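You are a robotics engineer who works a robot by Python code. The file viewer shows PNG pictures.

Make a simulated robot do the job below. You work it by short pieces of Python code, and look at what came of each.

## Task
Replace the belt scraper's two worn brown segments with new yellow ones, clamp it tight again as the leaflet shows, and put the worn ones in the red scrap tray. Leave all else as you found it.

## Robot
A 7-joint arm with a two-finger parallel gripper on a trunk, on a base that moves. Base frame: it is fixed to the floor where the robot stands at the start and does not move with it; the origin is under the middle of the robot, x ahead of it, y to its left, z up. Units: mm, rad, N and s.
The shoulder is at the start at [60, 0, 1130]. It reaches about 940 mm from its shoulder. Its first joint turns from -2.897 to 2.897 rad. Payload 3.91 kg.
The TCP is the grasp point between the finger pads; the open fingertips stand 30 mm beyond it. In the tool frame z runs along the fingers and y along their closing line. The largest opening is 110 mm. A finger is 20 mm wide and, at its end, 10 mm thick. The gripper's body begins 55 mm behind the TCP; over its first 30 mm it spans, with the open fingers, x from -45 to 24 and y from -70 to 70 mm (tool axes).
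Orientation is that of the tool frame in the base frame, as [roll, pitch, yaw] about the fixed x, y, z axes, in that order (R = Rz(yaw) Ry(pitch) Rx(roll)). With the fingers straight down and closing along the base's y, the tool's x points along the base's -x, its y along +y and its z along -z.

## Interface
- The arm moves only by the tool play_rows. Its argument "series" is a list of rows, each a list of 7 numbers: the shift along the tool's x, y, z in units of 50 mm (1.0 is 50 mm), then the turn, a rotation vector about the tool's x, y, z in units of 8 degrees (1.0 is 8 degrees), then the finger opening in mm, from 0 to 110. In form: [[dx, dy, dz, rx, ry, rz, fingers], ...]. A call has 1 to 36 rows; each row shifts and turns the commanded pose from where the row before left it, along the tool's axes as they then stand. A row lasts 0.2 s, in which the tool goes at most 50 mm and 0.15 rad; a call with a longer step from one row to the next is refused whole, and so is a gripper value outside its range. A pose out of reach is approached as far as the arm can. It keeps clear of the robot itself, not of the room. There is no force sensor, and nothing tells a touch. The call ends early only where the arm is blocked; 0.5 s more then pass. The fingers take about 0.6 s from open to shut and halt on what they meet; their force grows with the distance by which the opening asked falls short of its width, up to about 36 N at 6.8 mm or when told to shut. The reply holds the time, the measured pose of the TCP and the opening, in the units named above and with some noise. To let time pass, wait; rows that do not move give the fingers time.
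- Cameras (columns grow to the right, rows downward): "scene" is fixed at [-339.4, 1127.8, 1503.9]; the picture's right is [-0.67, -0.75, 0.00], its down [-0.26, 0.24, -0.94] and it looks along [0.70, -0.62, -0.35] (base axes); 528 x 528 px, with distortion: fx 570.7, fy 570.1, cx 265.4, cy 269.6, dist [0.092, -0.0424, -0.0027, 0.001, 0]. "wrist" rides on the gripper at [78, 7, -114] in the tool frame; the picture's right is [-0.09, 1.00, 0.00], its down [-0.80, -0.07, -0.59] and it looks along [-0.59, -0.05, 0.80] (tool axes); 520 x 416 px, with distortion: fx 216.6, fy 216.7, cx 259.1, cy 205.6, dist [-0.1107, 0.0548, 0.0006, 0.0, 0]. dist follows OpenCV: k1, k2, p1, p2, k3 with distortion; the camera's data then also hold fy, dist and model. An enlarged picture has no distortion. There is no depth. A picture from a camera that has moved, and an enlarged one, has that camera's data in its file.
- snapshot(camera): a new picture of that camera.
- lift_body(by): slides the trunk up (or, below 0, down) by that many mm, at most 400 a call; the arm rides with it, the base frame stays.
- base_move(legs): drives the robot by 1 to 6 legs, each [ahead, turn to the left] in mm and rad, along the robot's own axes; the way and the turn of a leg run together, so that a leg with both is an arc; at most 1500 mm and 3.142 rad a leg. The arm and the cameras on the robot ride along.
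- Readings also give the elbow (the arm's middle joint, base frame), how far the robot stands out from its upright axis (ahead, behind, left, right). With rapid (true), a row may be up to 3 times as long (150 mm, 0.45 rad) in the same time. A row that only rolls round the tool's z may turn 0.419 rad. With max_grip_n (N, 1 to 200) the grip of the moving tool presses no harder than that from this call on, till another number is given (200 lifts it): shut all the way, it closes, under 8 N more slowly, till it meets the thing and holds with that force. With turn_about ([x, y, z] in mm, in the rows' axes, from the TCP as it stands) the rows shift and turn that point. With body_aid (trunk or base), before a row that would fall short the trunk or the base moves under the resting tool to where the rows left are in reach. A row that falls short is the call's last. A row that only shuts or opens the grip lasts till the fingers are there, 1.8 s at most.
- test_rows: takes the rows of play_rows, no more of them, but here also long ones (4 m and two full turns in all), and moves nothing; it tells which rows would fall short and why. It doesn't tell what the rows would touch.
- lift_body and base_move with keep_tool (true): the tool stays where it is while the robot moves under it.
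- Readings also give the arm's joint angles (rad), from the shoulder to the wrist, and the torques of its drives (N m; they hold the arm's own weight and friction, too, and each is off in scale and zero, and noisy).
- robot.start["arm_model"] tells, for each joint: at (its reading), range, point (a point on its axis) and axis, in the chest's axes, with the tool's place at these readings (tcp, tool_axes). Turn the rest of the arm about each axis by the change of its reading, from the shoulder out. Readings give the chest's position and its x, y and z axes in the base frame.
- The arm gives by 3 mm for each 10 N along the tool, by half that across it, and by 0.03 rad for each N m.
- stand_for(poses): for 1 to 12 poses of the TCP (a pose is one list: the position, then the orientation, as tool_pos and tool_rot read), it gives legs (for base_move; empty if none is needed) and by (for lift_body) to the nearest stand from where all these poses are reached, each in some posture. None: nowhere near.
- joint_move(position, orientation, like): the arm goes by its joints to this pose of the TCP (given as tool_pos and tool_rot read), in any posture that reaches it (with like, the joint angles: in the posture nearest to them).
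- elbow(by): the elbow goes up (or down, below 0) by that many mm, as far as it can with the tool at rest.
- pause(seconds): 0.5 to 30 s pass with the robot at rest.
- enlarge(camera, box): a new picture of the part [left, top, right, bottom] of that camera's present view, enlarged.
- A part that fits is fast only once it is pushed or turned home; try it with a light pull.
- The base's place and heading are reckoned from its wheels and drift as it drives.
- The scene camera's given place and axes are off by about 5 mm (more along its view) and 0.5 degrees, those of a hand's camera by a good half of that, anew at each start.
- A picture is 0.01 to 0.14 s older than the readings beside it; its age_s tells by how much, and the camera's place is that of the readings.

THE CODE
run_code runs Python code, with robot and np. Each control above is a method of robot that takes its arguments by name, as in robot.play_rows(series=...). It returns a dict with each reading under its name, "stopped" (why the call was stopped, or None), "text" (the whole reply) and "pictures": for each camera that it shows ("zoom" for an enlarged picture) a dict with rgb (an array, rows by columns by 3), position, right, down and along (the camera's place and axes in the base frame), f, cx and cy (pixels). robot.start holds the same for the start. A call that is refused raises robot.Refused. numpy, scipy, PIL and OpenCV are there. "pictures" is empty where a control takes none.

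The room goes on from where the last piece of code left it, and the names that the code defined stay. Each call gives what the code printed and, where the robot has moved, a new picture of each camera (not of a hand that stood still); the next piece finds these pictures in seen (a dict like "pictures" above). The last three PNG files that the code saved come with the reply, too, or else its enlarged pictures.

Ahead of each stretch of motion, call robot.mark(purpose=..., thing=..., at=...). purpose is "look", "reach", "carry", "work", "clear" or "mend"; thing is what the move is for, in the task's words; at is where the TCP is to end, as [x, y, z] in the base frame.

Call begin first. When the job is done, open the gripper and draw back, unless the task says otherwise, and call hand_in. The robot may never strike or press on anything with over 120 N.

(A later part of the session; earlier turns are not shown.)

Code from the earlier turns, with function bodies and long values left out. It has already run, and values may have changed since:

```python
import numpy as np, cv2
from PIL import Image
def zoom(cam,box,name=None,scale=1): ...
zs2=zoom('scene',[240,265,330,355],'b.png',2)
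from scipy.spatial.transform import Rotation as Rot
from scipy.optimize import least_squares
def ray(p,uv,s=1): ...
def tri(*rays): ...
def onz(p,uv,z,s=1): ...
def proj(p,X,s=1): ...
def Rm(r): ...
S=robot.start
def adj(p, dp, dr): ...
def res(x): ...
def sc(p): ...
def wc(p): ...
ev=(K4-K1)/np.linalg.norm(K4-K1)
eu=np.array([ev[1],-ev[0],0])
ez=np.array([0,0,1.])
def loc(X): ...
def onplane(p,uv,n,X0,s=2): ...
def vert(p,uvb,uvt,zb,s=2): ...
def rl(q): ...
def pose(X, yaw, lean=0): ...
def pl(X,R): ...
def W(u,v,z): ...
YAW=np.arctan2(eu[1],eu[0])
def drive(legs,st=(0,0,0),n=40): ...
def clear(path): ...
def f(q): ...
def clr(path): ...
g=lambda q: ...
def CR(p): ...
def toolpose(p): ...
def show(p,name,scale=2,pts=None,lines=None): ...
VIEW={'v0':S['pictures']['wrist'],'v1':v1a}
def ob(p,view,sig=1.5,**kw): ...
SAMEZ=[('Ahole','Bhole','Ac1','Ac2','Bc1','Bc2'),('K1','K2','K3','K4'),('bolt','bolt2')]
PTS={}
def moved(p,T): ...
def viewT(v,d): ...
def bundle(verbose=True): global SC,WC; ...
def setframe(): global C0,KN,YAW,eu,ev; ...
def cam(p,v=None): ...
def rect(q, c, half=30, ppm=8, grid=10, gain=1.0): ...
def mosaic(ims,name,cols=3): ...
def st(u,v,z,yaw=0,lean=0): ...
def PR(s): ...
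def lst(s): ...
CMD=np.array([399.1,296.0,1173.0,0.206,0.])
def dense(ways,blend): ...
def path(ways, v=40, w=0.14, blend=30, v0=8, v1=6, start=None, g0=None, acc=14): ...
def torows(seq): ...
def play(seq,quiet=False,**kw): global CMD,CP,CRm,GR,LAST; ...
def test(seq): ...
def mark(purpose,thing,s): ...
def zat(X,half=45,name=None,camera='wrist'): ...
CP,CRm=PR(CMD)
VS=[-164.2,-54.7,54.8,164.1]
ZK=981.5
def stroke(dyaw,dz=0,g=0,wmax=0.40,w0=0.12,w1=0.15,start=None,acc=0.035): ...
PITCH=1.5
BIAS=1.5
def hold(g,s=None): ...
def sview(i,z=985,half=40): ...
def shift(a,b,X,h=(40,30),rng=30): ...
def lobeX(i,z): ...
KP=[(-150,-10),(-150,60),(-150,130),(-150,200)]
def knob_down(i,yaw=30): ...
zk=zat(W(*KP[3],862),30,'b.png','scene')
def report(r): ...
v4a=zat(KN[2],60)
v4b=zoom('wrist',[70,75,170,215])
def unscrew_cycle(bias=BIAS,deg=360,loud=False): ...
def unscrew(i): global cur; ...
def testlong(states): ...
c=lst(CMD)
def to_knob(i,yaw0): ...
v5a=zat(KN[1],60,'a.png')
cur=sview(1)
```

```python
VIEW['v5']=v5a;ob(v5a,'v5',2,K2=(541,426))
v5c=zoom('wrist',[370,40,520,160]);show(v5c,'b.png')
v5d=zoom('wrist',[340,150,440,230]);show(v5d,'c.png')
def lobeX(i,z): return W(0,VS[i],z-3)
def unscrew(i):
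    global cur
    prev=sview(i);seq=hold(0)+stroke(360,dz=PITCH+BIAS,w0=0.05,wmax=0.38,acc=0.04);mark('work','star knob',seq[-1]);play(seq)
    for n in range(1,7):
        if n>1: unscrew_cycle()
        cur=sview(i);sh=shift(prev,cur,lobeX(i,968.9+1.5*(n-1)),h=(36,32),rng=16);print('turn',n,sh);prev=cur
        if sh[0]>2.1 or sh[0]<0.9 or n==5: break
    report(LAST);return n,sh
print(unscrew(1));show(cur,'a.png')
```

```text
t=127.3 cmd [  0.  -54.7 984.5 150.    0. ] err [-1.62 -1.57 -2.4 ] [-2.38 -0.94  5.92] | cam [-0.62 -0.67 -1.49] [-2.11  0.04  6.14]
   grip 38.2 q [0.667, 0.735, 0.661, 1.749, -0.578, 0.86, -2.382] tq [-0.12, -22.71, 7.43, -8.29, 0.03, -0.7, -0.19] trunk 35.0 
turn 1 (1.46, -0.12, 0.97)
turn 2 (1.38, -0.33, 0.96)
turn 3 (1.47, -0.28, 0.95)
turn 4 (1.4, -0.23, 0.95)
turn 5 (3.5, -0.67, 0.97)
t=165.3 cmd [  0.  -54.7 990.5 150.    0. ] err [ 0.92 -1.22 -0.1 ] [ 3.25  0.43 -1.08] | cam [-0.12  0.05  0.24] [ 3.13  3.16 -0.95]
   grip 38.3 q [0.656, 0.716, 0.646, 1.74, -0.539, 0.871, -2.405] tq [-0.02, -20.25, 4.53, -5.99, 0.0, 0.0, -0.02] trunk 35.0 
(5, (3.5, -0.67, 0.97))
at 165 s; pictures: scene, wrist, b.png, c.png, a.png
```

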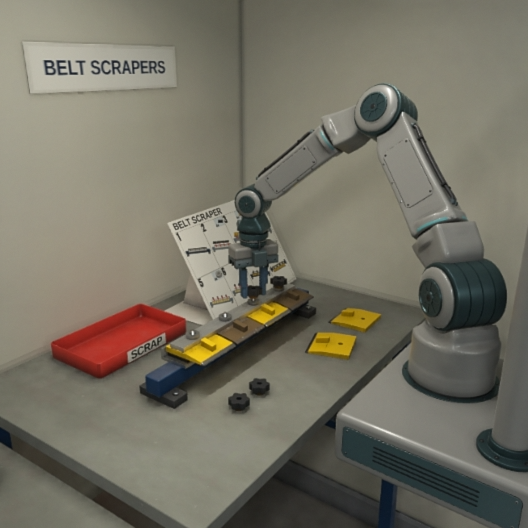

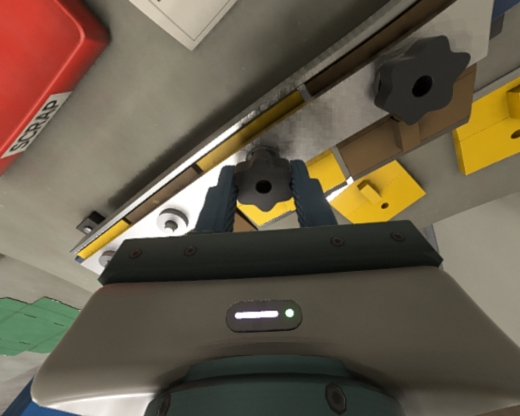

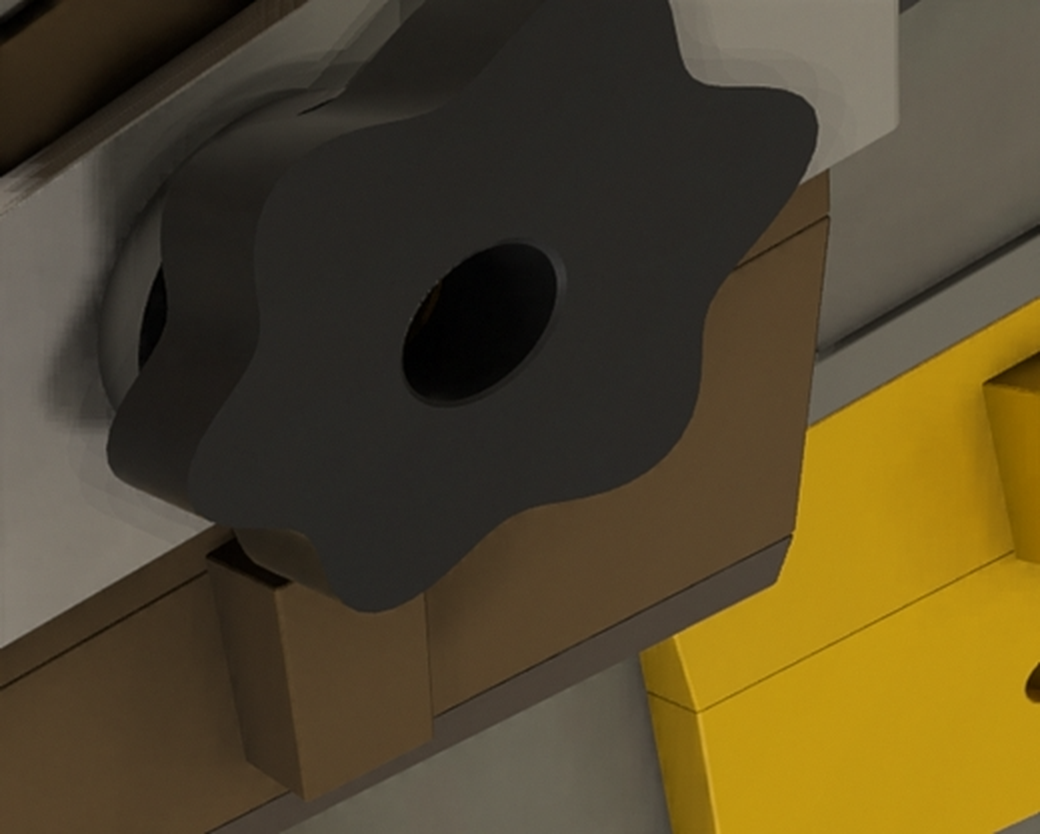

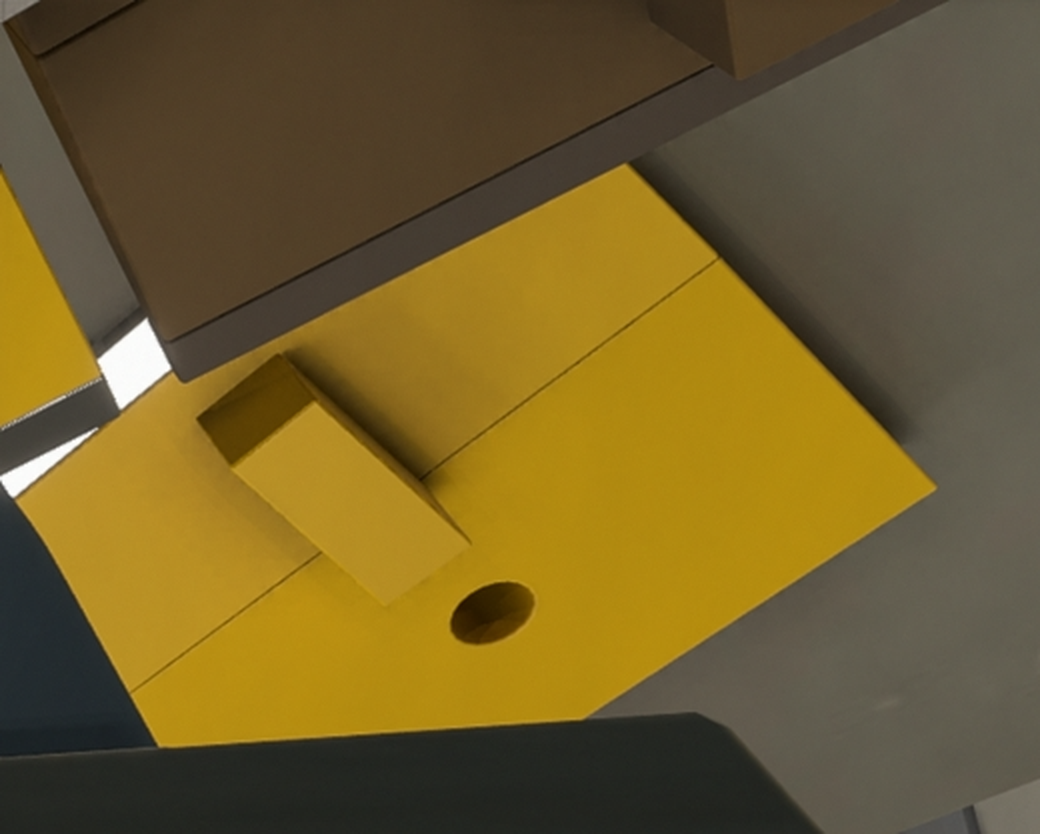

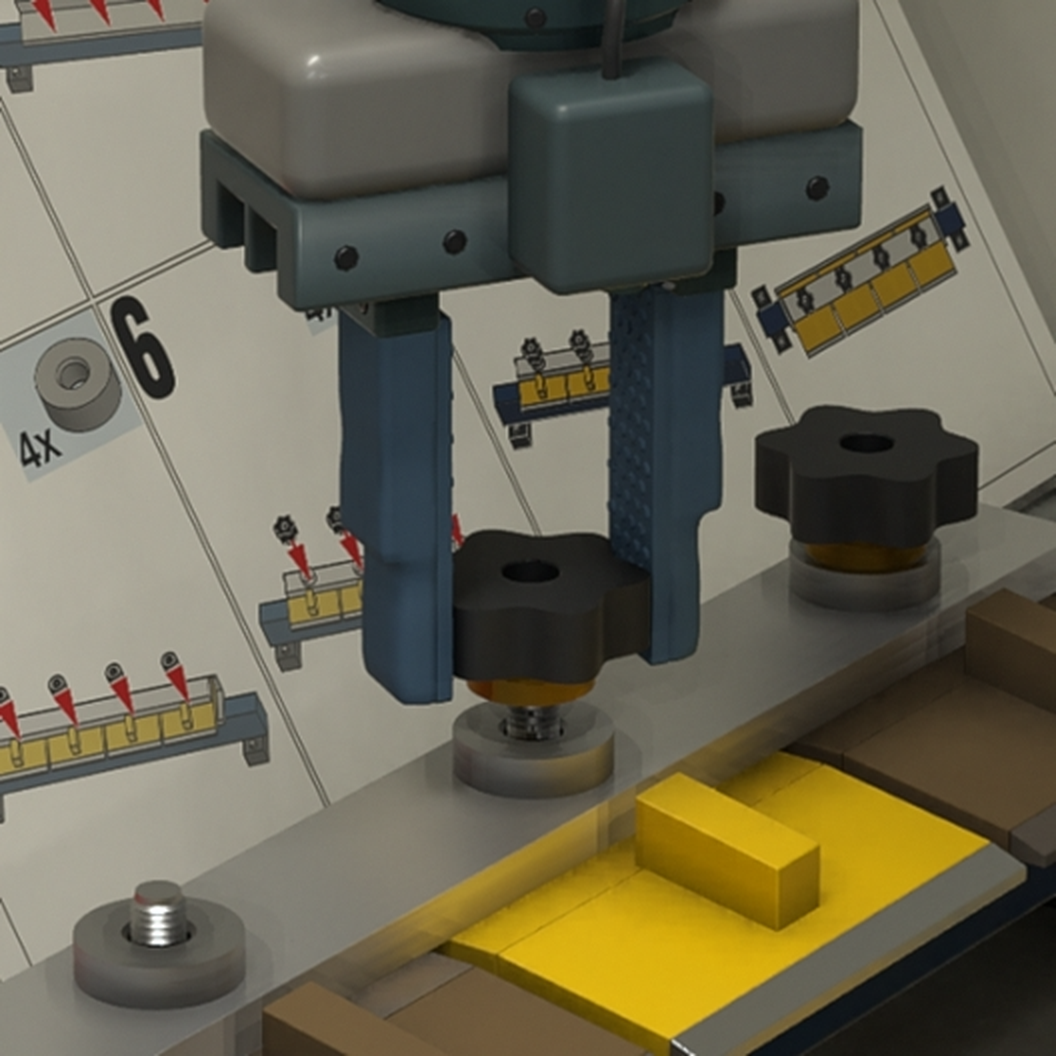

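```python
ob(v5c,'v5',3,K1=(484,323),barF1=(897,127));ob(v5d,'v5',2,Bhole=(493,613),Bc2=(937,488));ob(zs2,'s',barF1=(649,238));SAMEZ[-1]=('barB','barF','barF1')
ZKT=874.6
r=knob_down(1,-30)
r=to_knob(0,-210)
v6a=zat(KN[0],60,'a.png');cur=sview(0);show(cur,'b.png')
```

```text
t=168.9 cmd [-150.    60.   874.6  -30.     0. ] err [-0.53 -0.6  -1.3 ] [ 1.38 -0.8   1.33] | cam [-0.8  -0.25 -0.79] [1.48 0.33 1.39]
   grip 38.3 q [-0.052, 0.63, -0.026, 2.306, 0.08, 0.206, 0.459] tq [0.33, -17.33, 0.34, -2.11, -0.03, -0.04, -0.11] trunk 35.0 
t=173.0 cmd [   0.  -164.2  981.5 -210.     0. ] err [-0.2  -1.77 -0.6 ] [ 3.39  2.66 -5.08] | cam [-0.19 -1.31 -0.2 ] [ 1.42  3.63 -1.45]
   grip 54.5 q [-0.105, 0.843, -0.747, 1.607, 0.667, 0.967, 2.78] tq [0.29, -21.88, -4.59, -5.42, 0.04, -0.17, -0.17] trunk 35.0
at 173 s; pictures: scene, wrist, a.png, b.png
```

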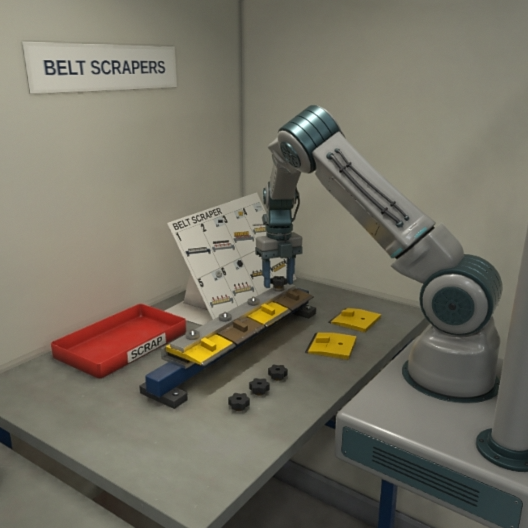

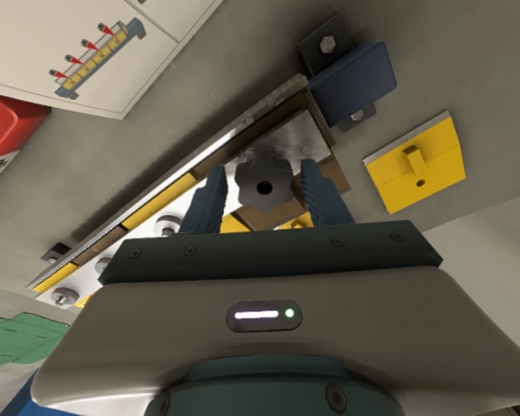

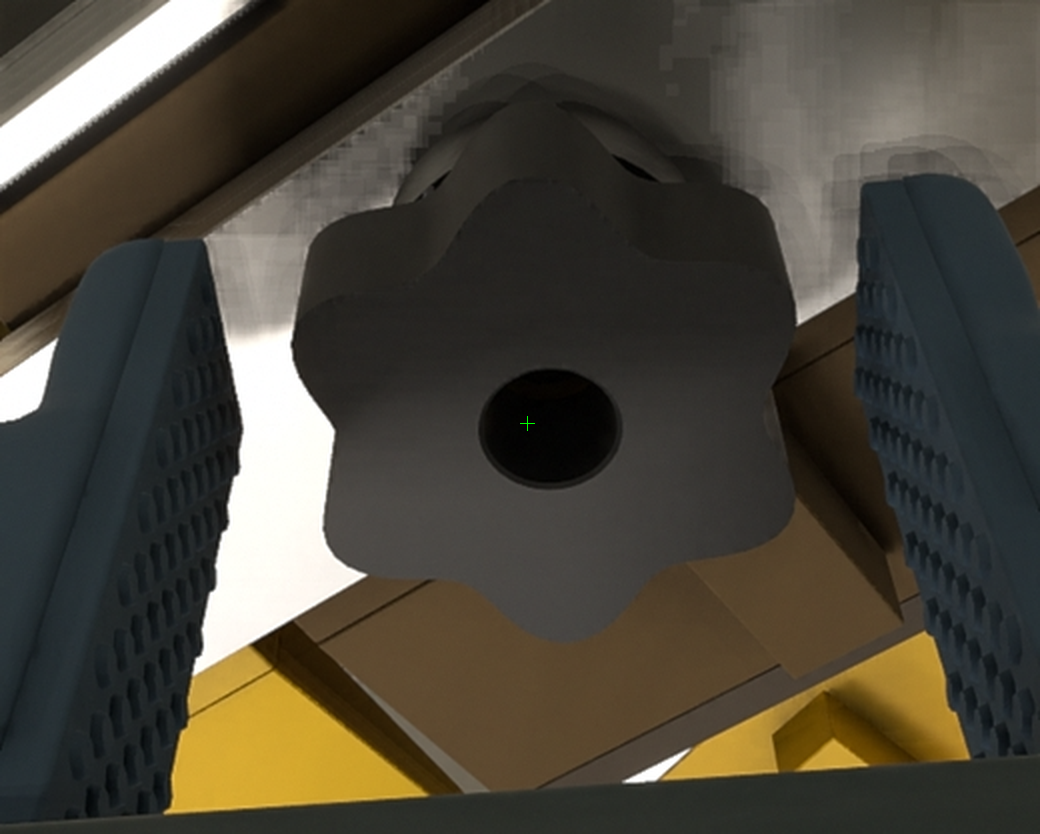

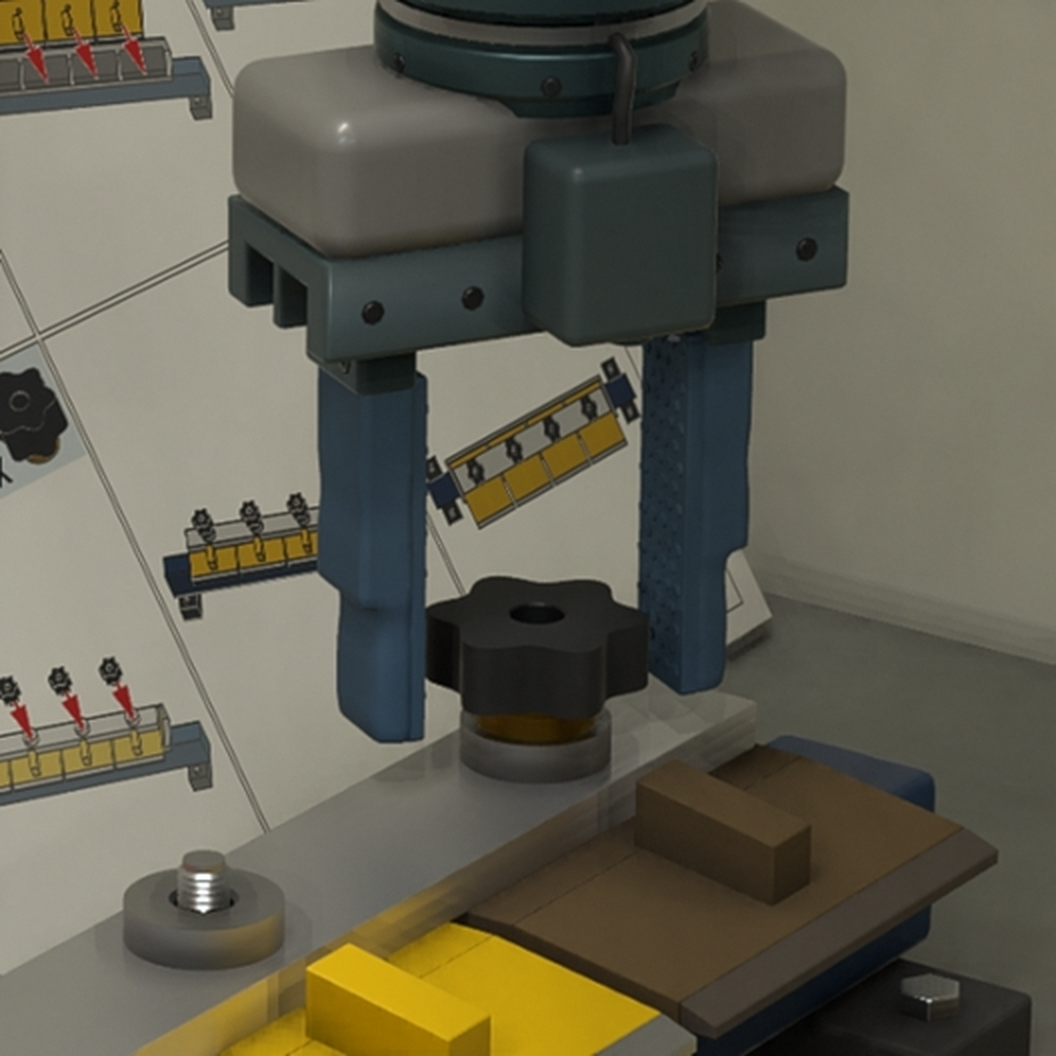

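```python
VIEW['v6']=v6a;ob(v6a,'v6',2,K1=(551,429))
v6b=zoom('wrist',[350,105,480,215]);show(v6b,'b.png')
v6c=zoom('wrist',[285,70,385,170]);show(v6c,'c.png')
print(unscrew(0));show(cur,'a.png')
```

```text
t=178.3 cmd [   0.  -164.2  984.5  150.     0. ] err [-1.12 -2.18 -2.5 ] [-0.02  1.16  3.92] | cam [-0.76 -1.34 -1.16] [1.46 2.69 3.77]
   grip 38.3 q [0.869, 0.833, 0.726, 1.611, -0.646, 0.953, -2.557] tq [-1.22, -24.04, 9.31, -7.25, 0.39, -0.37, -0.14] trunk 35.0 
turn 1 (1.46, 0.11, 0.96)
turn 2 (1.49, -0.01, 0.99)
turn 3 (1.5, 0.18, 0.99)
turn 4 (1.49, 0.09, 0.99)
turn 5 (2.88, -1.05, 0.98)
t=216.4 cmd [   0.  -164.2  990.5  150.     0. ] err [-0.22 -0.94  0.2 ] [-2.11  3.53 -0.08] | cam [-0.58 -1.13  0.36] [-4.11  2.28 -0.98]
   grip 38.5 q [0.866, 0.815, 0.724, 1.606, -0.63, 0.965, -2.562] tq [0.96, -21.12, 5.92, -6.09, -0.03, 0.0, -0.06] trunk 35.0 
(5, (2.88, -1.05, 0.98))
at 216 s; pictures: scene, wrist, b.png, c.png, a.png
```

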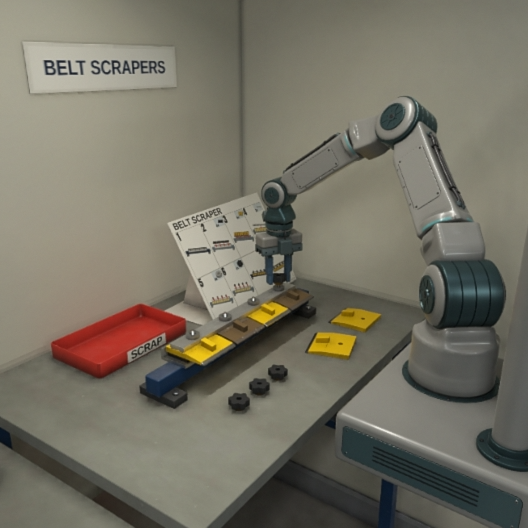

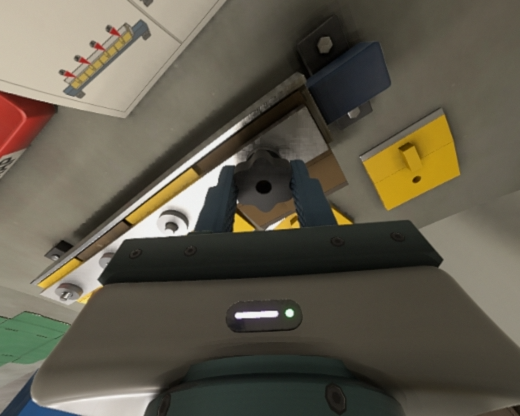

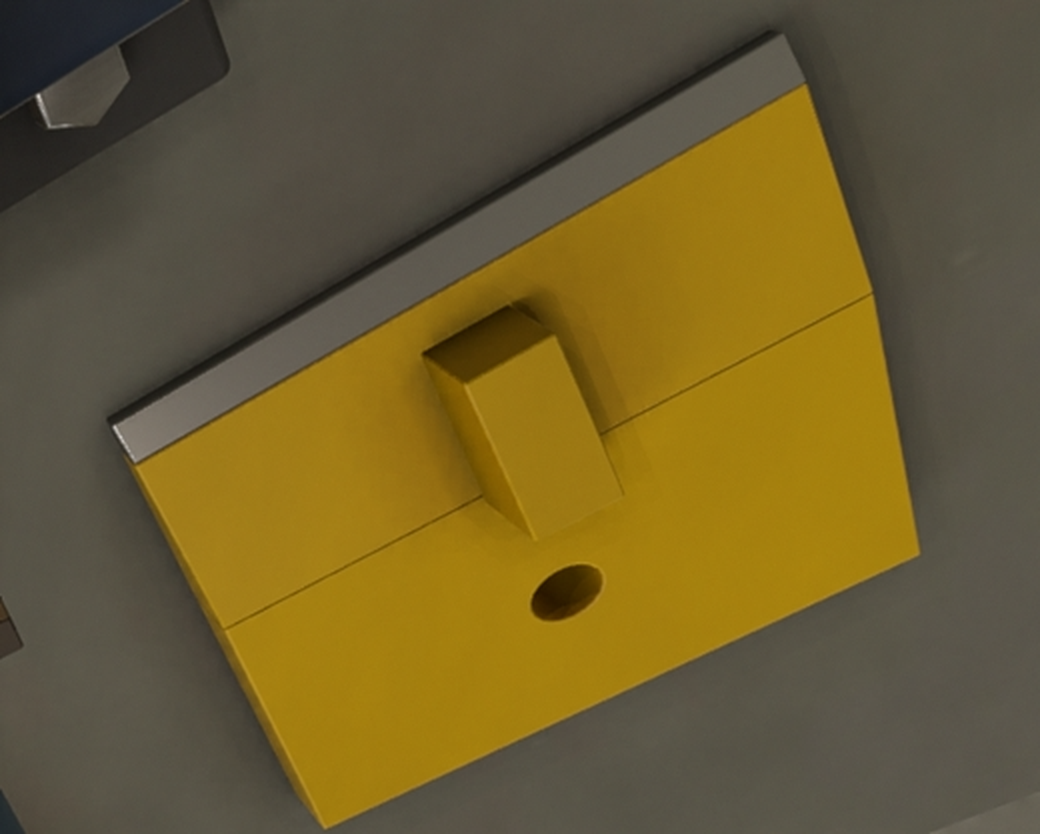

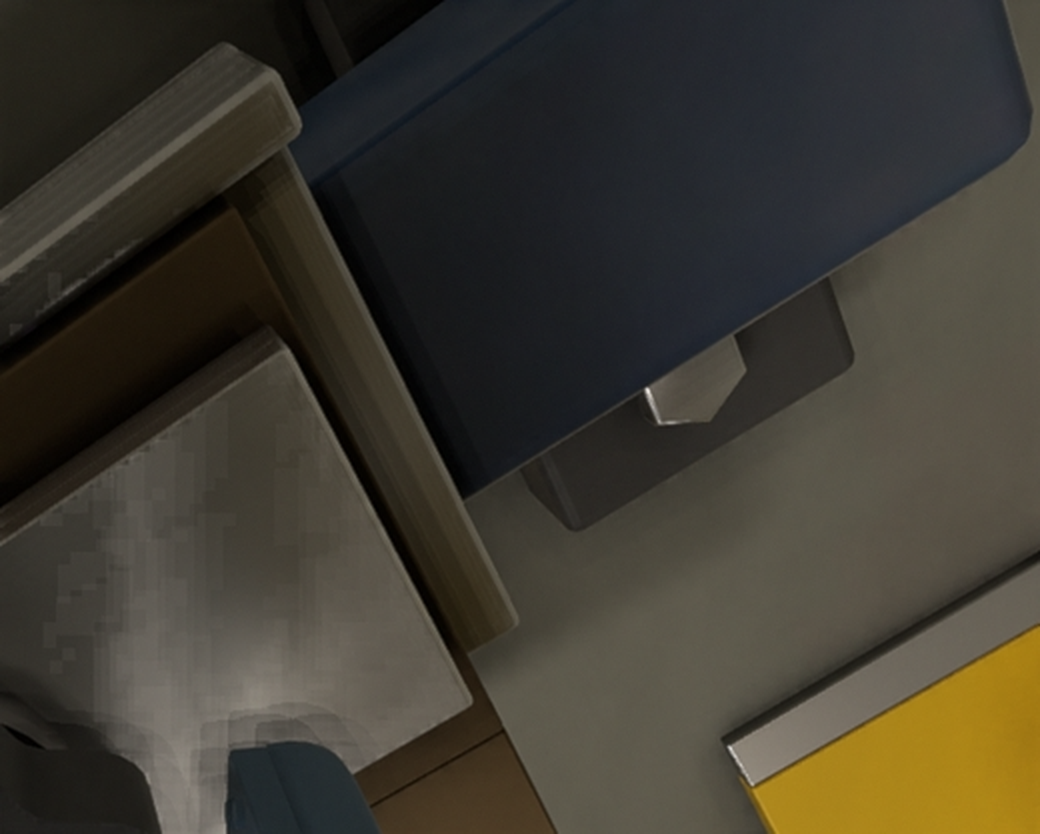

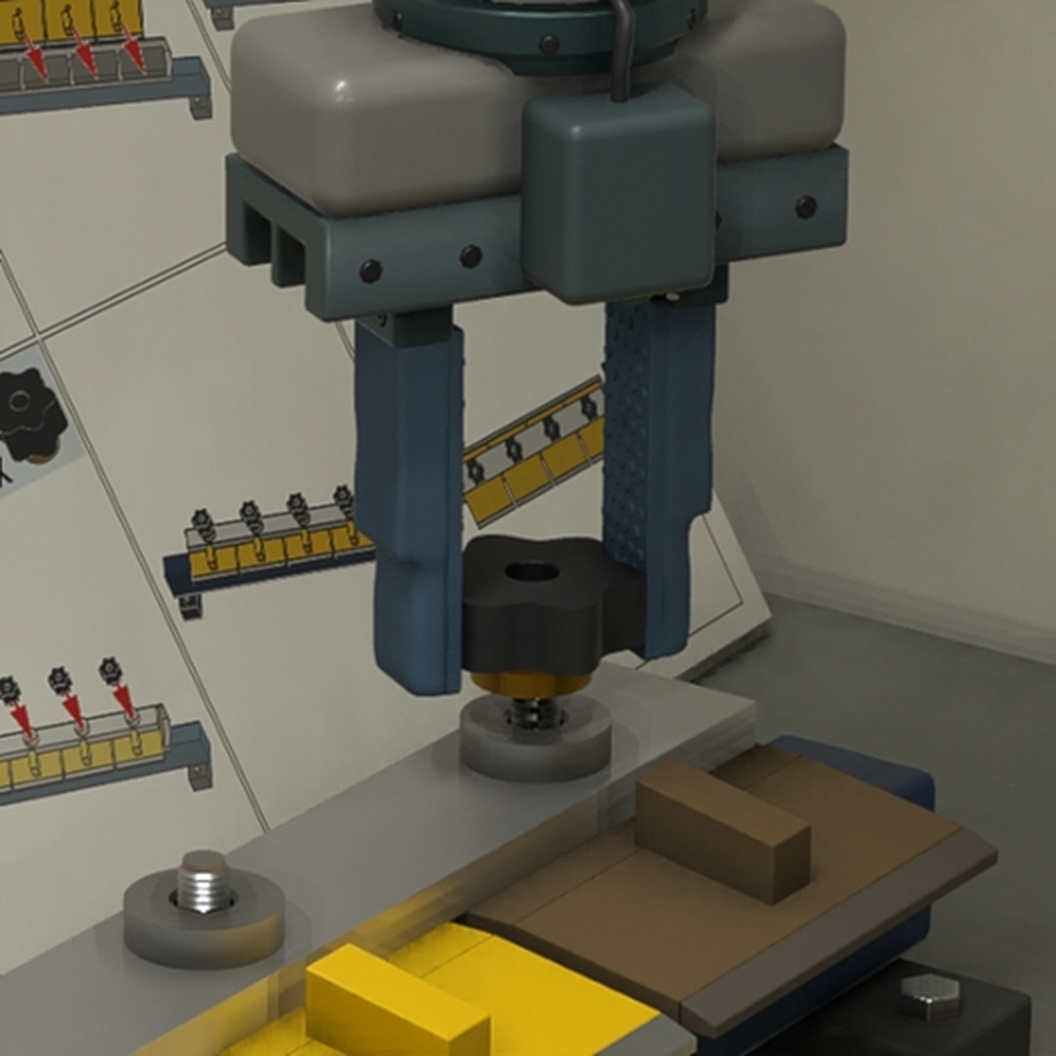

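```python
ob(v6b,'v6',2,Ahole=(568,592),Ac1=(327,828),Ac2=(920,554));ob(v6c,'v6',3,barF1=(472,704))
ZKT=875.0
r=knob_down(0,30)
bundle();print([loc(PTS['K%d'%i]) for i in(1,2,3,4)],loc(PTS['TK4']))
```

```text
t=219.2 cmd [-150.  -10.  875.   30.    0.] err [ 1.04 -0.04 -0.4 ] [-0.98  2.9  -4.69] | cam [ 0.95 -0.35 -0.39] [-0.25  2.59 -6.11]
   grip 38.5 q [0.255, 0.641, 0.113, 2.285, -0.307, 0.234, -0.4] tq [0.07, -17.62, 1.0, -2.74, -0.03, -0.08, -0.09] trunk 35.0 
cost 29.9 SC [  5.37   1.25 -13.73] [ 0.08  0.64 -0.28] WC [-3.53  0.63  1.49] [-0.14  0.15  0.12] sd [0.3  0.31 0.43] [0.08 0.08 0.08]
v0 [-3.73  0.39  0.17] [ 0.15 -0.95  0.05]
v1 [-0.37  0.17 -0.57] [-2.84  1.6  -0.28]
v2 [ 0.31 -0.65  0.15] [-0.5  -0.55  0.48]
v3 [-0.16 -0.1   0.12] [-0.03  0.05  0.  ]
v4 [-0.11  0.3  -0.04] [-0.59  0.52  0.34]
v5 [ 0.13 -0.1   0.4 ] [-2.02  1.04  0.2 ]
v6 [ 0.22  0.38 -0.17] [ 0.58  0.19 -1.  ]
Ac1 [446.68  52.52 851.53] [0.6  0.55 0.46]
Ac2 [473.11 -46.93 851.55] [0.71 0.66 0.47]
Ahole [488.46  10.37 851.53] [0.64 0.58 0.46]
Bc1 [383.31 193.05 851.55] [0.47 0.49 0.46]
Bc2 [434.41 103.48 851.54] [0.53 0.5  0.46]
Bhole [434.64 162.86 851.53] [0.48 0.44 0.46]
K1 [630.79 185.53 968.95] [0.38 0.34 0.4 ]
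K2 [607.2  292.5  968.89] [0.32 0.29 0.4 ]
K3 [583.44 399.72 968.88] [0.29 0.29 0.4 ]
K4 [559.82 506.73 968.91] [0.34 0.3  0.4 ]
TK4 [405.15 507.37 861.33] [0.57 0.51 0.54]
barB [568.36 558.98 939.02] [0.42 0.37 0.43]
barF [529.94 550.44 939.06] [0.42 0.36 0.43]
barF1 [622.08 133.02 939.01] [0.45 0.42 0.43]
bolt [616.17  84.81 863.68] [0.64 0.54 0.52]
bolt2 [504.26 591.14 863.71] [0.51 0.43 0.52]
tcorner [ 408.63 -190.14  840.2 ] [1.32 1.57 1.35]
[('sv0', '[  9.3 -55.   30. ]', [-4.2, 0.8]), ('sv1', '[  9.3 -55.   30. ]', [-4.4, -2.2]), ('sv1', '[ 9.3 55.  30. ]', [2.3, -7.7]), ('wv2', '[ 9.3 29.  30. ]', [-6.2, 1.7]), ('wv2', '[  9.3 -29.   30. ]', [5.9, -0.5]), ('wv2', '[-9.3 29.  30. ]', [-5.5, -1.4]), ('wv2', '[ -9.3 -29.   30. ]', [5.4, -4.2]), ('sv2', '[-9.3 29.  30. ]', [-4.0, 0.7])]
[array([  -1.05, -165.13,  968.95]), array([ -0.54, -55.59, 968.89]), array([ -0.15,  54.22, 968.88]), array([  0.34, 163.82, 968.91])] [-150.41  198.44  861.33]
at 219 s; pictures: scene, wrist
```

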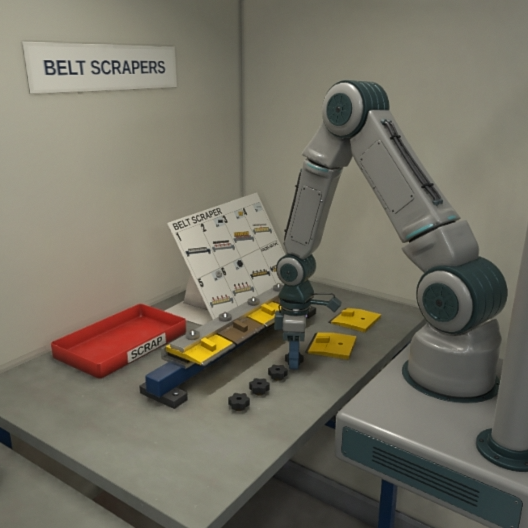

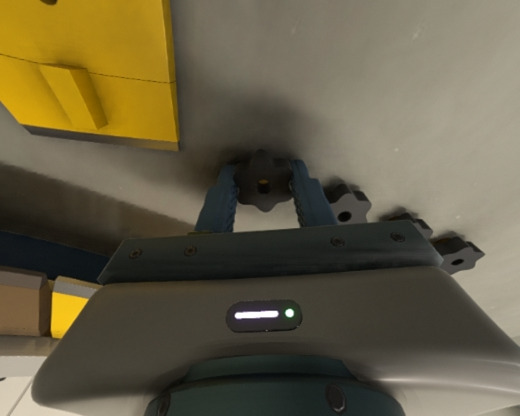

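```python
AM=S['arm_model'];CHP=np.array(LAST['chest position']);CHR=np.array(LAST['chest axes']).T
def fk(q):
    P=np.array(AM['tcp']);R=np.array(AM['tool_axes']).T
    for j in range(6,-1,-1):
        Rj=Rot.from_rotvec(np.array(AM['axis'][j])/np.linalg.norm(AM['axis'][j])*(q[j]-AM['at'][j])).as_matrix();p=np.array(AM['point'][j])
        P=p+Rj@(P-p);R=Rj@R
    return CHP+CHR@P,CHR@R
print(fk(LAST['joint angles'])[0]-CP)
def ik(s,q0=None):
    P,R=PR(s);q0=np.array(q0 if q0 is not None else [0,0.6,0,2,0,0.5,-(s[3]-YAW)])
    f=lambda q:np.r_[fk(q)[0]-P,500*Rot.from_matrix(fk(q)[1]@R.T).as_rotvec(),q[2]*5]
    x=least_squares(f,q0);return x.x,round(x.cost,2)
for u,v in[(-150,60),(-200,60),(-200,-10),(-200,200),(-250,255),(-230,265),(-215,265)]:print(u,v,*ik(st(u,v,871)))
for l in(0,10):print(*ik(st(195,75,890,0,l)),*ik(st(195,195,890,0,l)))
```

```text
[-1.1  -0.07 -1.35]
-150 60 [-0.03  0.64 -0.    2.3  -0.    0.2   0.02] 0.0
-200 60 [-0.04  0.6   0.    2.45 -0.    0.09  0.02] 0.0
-200 -10 [ 0.18  0.6  -0.    2.43 -0.    0.1  -0.2 ] 0.0
-200 200 [-0.45  0.62 -0.    2.35 -0.    0.16  0.44] 0.0
-250 255 [-0.67  0.61 -0.    2.4  -0.    0.13  0.65] 0.0
-230 265 [-0.66  0.63 -0.    2.33 -0.    0.18  0.64] 0.0
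-215 265 [-0.63  0.64 -0.    2.29 -0.    0.21  0.62] 0.0
[-0.05  1.28 -0.    0.72 -0.    1.15  0.03] 0.0 [-0.21  1.36  0.    0.54 -0.    1.24  0.2 ] 0.0
[-0.05  1.14 -0.    1.01 -0.01  0.81  0.04] 0.0 [-0.22  1.19 -0.    0.91 -0.05  0.87  0.23] 0.0
at 219 s; pictures: none, as the robot has not moved
```

```python
ST=[(-0.85,-164.2),(-0.35,-54.7),(0.05,55.1),(0.55,164.7)]
WP=[(-196,v) for u,v in KP];ZW=970.6;ZWT=871.1
def to_washer(i,gopen):
    c=lst(CMD);u,v=ST[i];tgt=st(u,v,ZW,0)
    mark('clear','star knob' if gopen>50 else 'washer',st(c[0],c[1],915,c[3]));play(hold(gopen),quiet=True)
    mark('reach','washer',tgt)
    seq=path([(st(c[0],c[1],915,c[3]),gopen),(st(c[0]+25,c[1]+(v-c[1])*0.3,1015,c[3]/2),46),(st(u,v,1020,0),44),(st(u,v,992,0),44),(tgt,44)],v=45,w=0.14,blend=[15,50,18,5],v0=10,v1=3)
    return play(seq)
r=to_washer(0,54)
z=zat(W(*ST[0],950),60,'a.png');cur=sview(0,960,30);show(cur,'b.png')
```

```text
t=222.6 cmd [  -0.85 -164.2   970.6     0.      0.  ] err [-0.38 -1.33  0.2 ] [-4.59  2.01 -3.08] | cam [-0.2   0.82  0.79] [-0.04  1.4  -3.2 ]
   grip 44.2 q [0.476, 0.723, 0.131, 1.618, -0.124, 0.81, -0.305] tq [1.0, -21.42, 1.52, -6.75, 0.05, -0.06, -0.16] trunk 35.0
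at 223 s; pictures: scene, wrist, a.png, b.png
```

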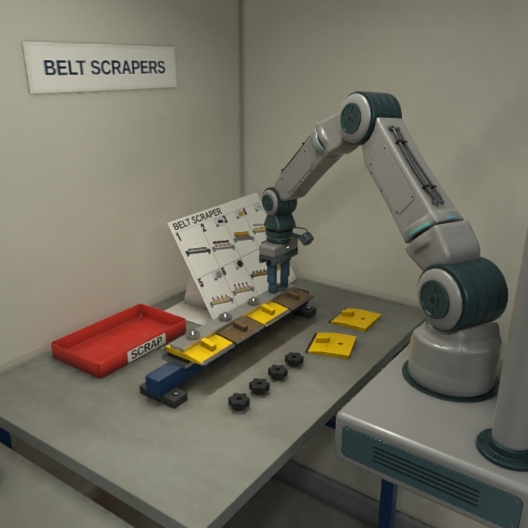

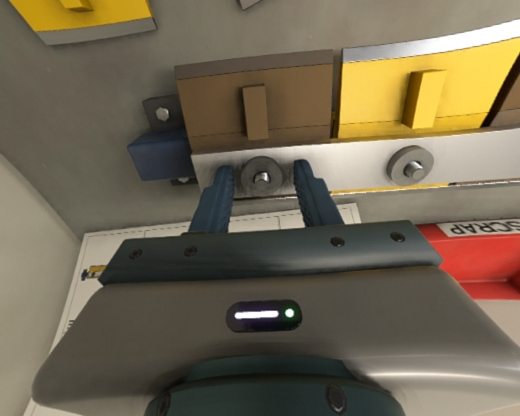

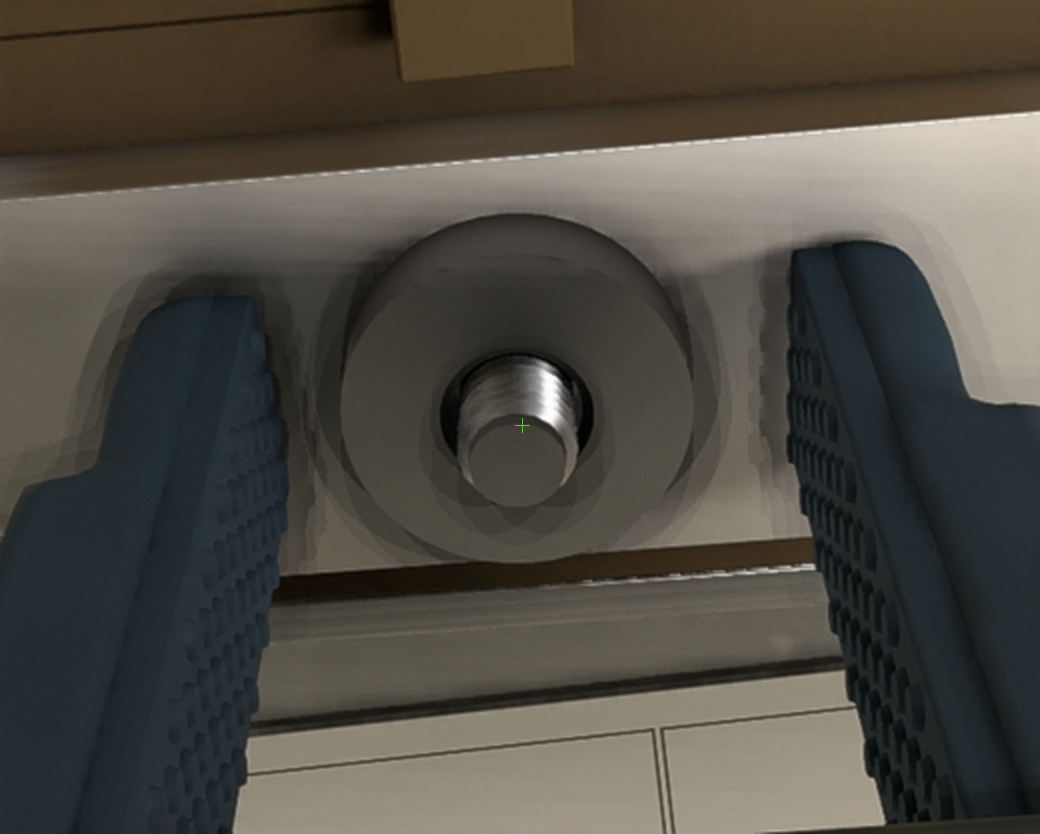

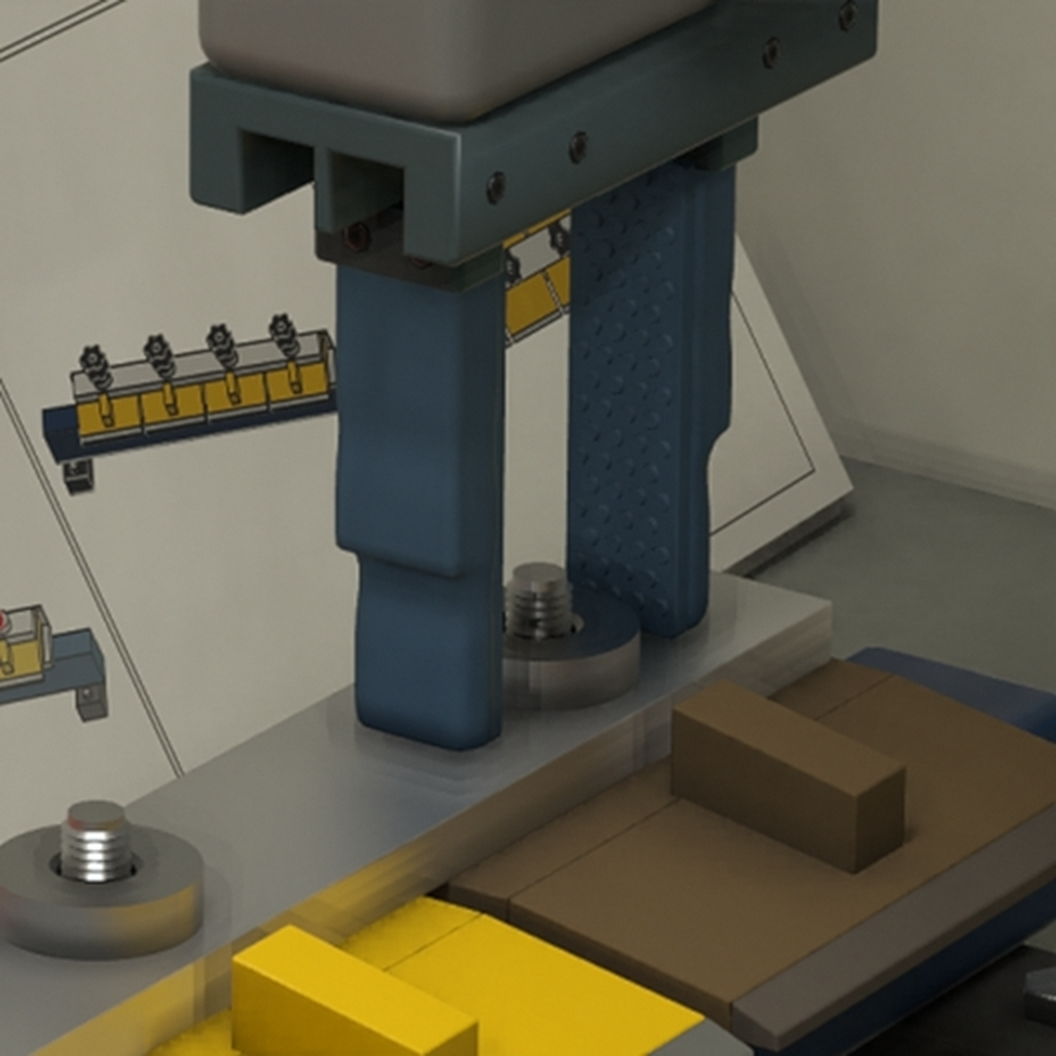

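```python
v7a=z;VIEW['v7']=v7a;ob(v7a,'v7',2,S1=(518,461));ob(cur,'s',2,S1=(538,573),S2=(96,811));v7s=cur
v7b=zoom('wrist',[170,40,345,180]);show(v7b,'a.png')
v7c=zoom('wrist',[360,60,480,200]);show(v7c,'b.png')
def washer_down(i):
    c=lst(CMD);u,v=WP[i];tgt=st(u,v,ZWT,0)
    mark('carry','washer',tgt)
    r=play(hold(0),quiet=True);print('grip',r['gripper_width']);assert 26<r['gripper_width']<31
    seq=path([(st(c[0],c[1],1010,0),0),(st(u,v,995,0),0),(st(u,v,895,0),0),(tgt,0)],v=45,blend=[14,55,5],v0=4,v1=3,acc=11)
    return play(seq)
r=washer_down(0)
z=zat(W(*WP[0],848),60,'c.png')
```

```text
grip 29.1
t=226.8 cmd [-196.   -10.   871.1    0.     0. ] err [-1.27  0.29  1.1 ] [-4.59  2.01 -3.08] | cam [-0.6   0.02  1.4 ] [-3.17  0.33 -3.48]
   grip 29.1 q [0.209, 0.607, 0.031, 2.426, -0.19, 0.112, -0.009] tq [0.58, -15.82, 0.57, -1.35, 0.03, -0.06, -0.13] trunk 35.0
at 227 s; pictures: scene, wrist, a.png, b.png, c.png
```

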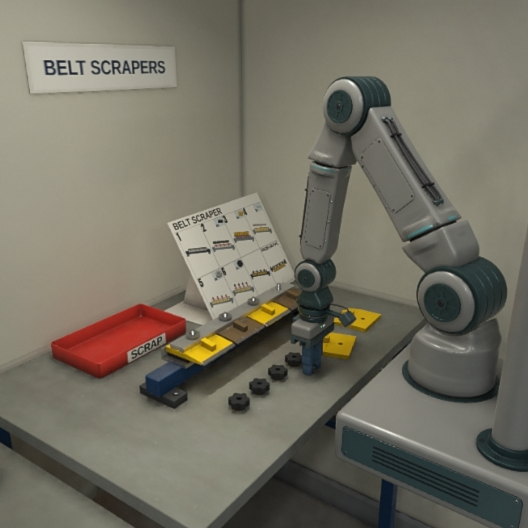

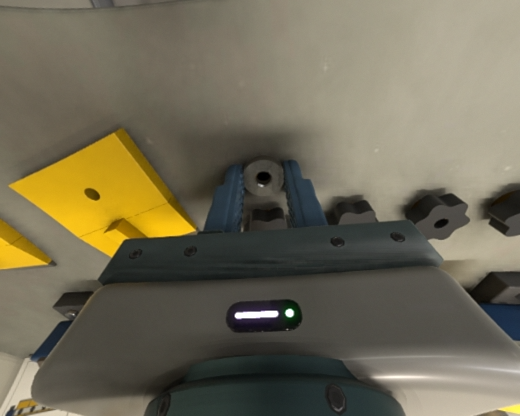

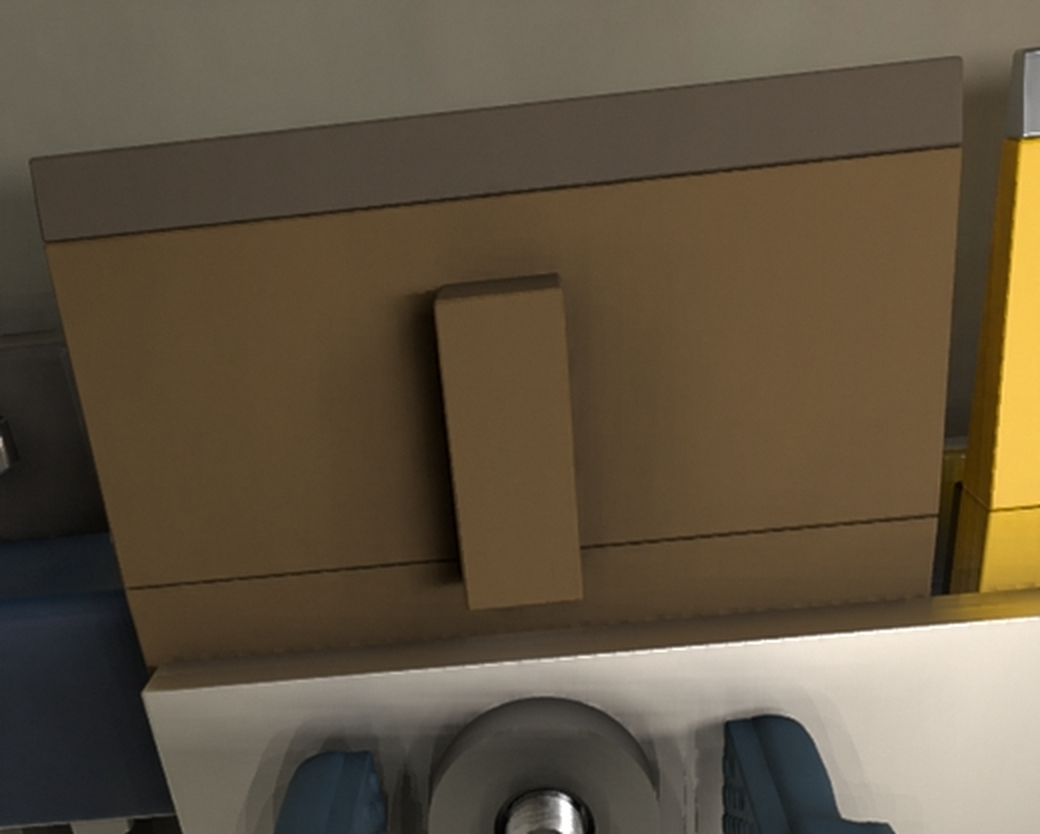

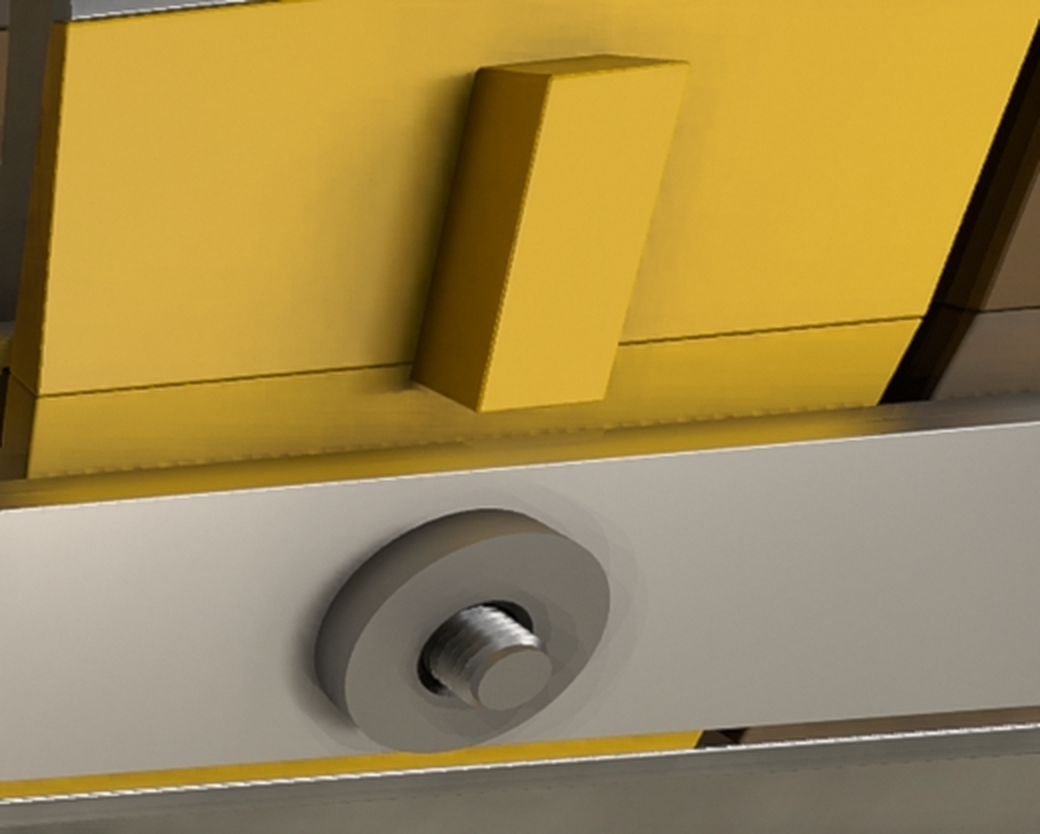

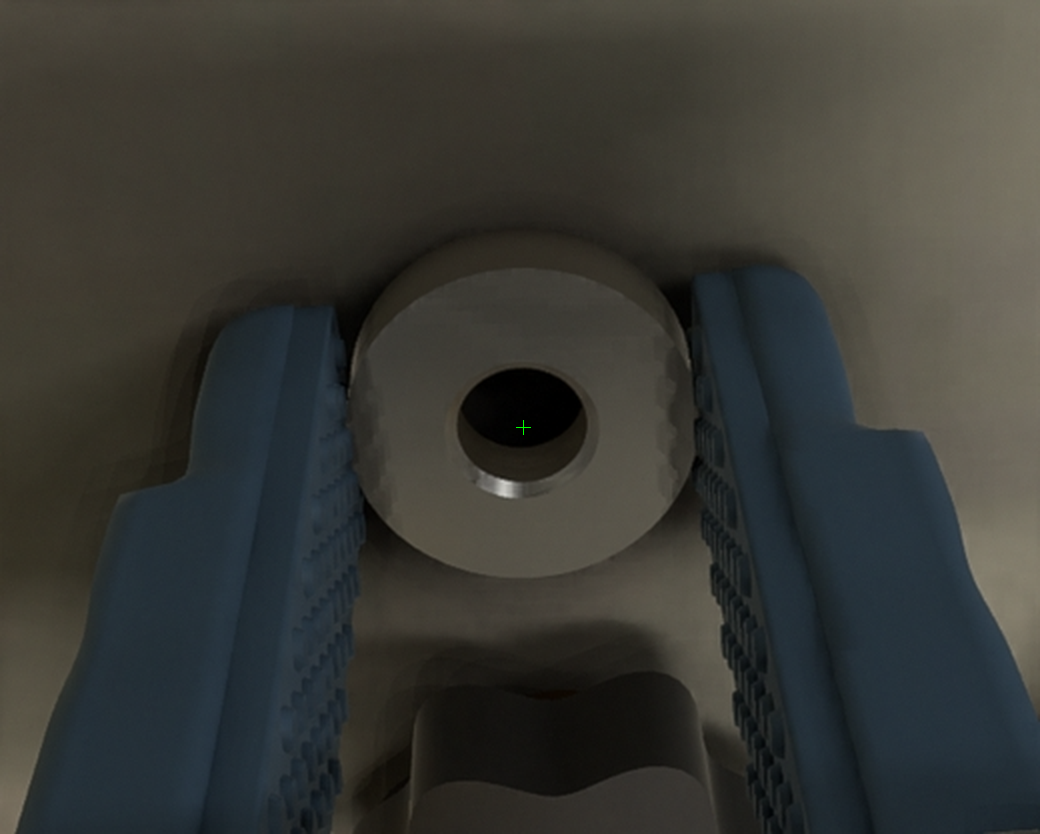

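```python
ob(v7c,'v7',2,S2=(513,681));ob(v7b,'v7',3,barF1=(143,692))
WV={}
for i in (1,2,3):
    to_washer(i,44)
    WV[i]=zat(W(*ST[i],950),60)
    if i==2:
        v8b=zoom('wrist',[170,40,345,180]);show(v8b,'a.png')
    washer_down(i)
mosaic([np.array(Image.fromarray(WV[i]['rgb'])) for i in(1,2,3)],'b.png',2)
```

```text
t=230.1 cmd [ -0.35 -54.7  970.6    0.     0.  ] err [ 0.64 -2.21 -0.9 ] [ 0.61  6.   -5.09] | cam [-0.73 -1.21  0.96] [ 2.22  4.19 -3.84]
   grip 44.1 q [0.295, 0.66, 0.136, 1.745, -0.122, 0.749, -0.108] tq [-0.56, -19.97, 1.66, -5.64, 0.11, -0.2, -0.08] trunk 35.0 
grip 29.0
t=233.7 cmd [-196.    60.   871.1    0.     0. ] err [ 0.39 -0.49 -0.7 ] [-1.59  0.   -4.09] | cam [ 0.29 -0.   -0.17] [-0.4   0.91 -5.24]
   grip 29.0 q [-0.007, 0.607, 0.031, 2.442, -0.197, 0.096, 0.216] tq [-0.09, -15.34, 0.71, -1.46, 0.08, -0.12, -0.05] trunk 35.0 
t=236.9 cmd [  0.05  55.1  970.6    0.     0.  ] err [-2.07 -0.37  0.2 ] [ 4.59 -2.01 -6.08] | cam [-0.4   0.25  1.42] [ 5.98 -3.3  -5.15]
   grip 43.8 q [0.126, 0.639, 0.188, 1.798, -0.164, 0.721, 0.138] tq [0.28, -20.77, 1.52, -5.49, -0.06, -0.09, -0.05] trunk 35.0 
grip 28.9
t=240.5 cmd [-196.   130.   871.1    0.     0. ] err [-0.52 -0.37 -1.4 ] [ 4.59 -1.01 -4.08] | cam [ 0.37 -1.52  0.61] [ 3.4  -3.   -3.84]
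   grip 28.9 q [-0.201, 0.614, 0.052, 2.417, -0.248, 0.112, 0.476] tq [0.28, -16.49, 0.61, -1.27, 0.09, -0.08, -0.05] trunk 35.0 
t=244.0 cmd [  0.55 164.7  970.6    0.     0.  ] err [ 0.3  -2.16  0.3 ] [ 1.6   2.   -6.09] | cam [-0.18 -0.78  1.27] [ 4.32  1.35 -5.5 ]
   grip 44.1 q [-0.068, 0.667, 0.211, 1.742, -0.187, 0.754, 0.361] tq [-0.04, -20.25, 1.88, -5.58, 0.05, -0.12, -0.04] trunk 35.0 
grip 29.0
t=247.8 cmd [-196.   200.   871.1    0.     0. ] err [ 1.82  0.04 -1.  ] [ 1.6   2.   -6.09] | cam [ 1.38  0.29 -1.61] [ 1.96  1.2  -5.94]
   grip 29.0 q [-0.372, 0.634, 0.082, 2.342, -0.265, 0.173, 0.688] tq [0.06, -15.75, 0.88, -2.14, 0.06, -0.05, -0.07] trunk 35.0
at 248 s; pictures: scene, wrist, a.png, b.png
```

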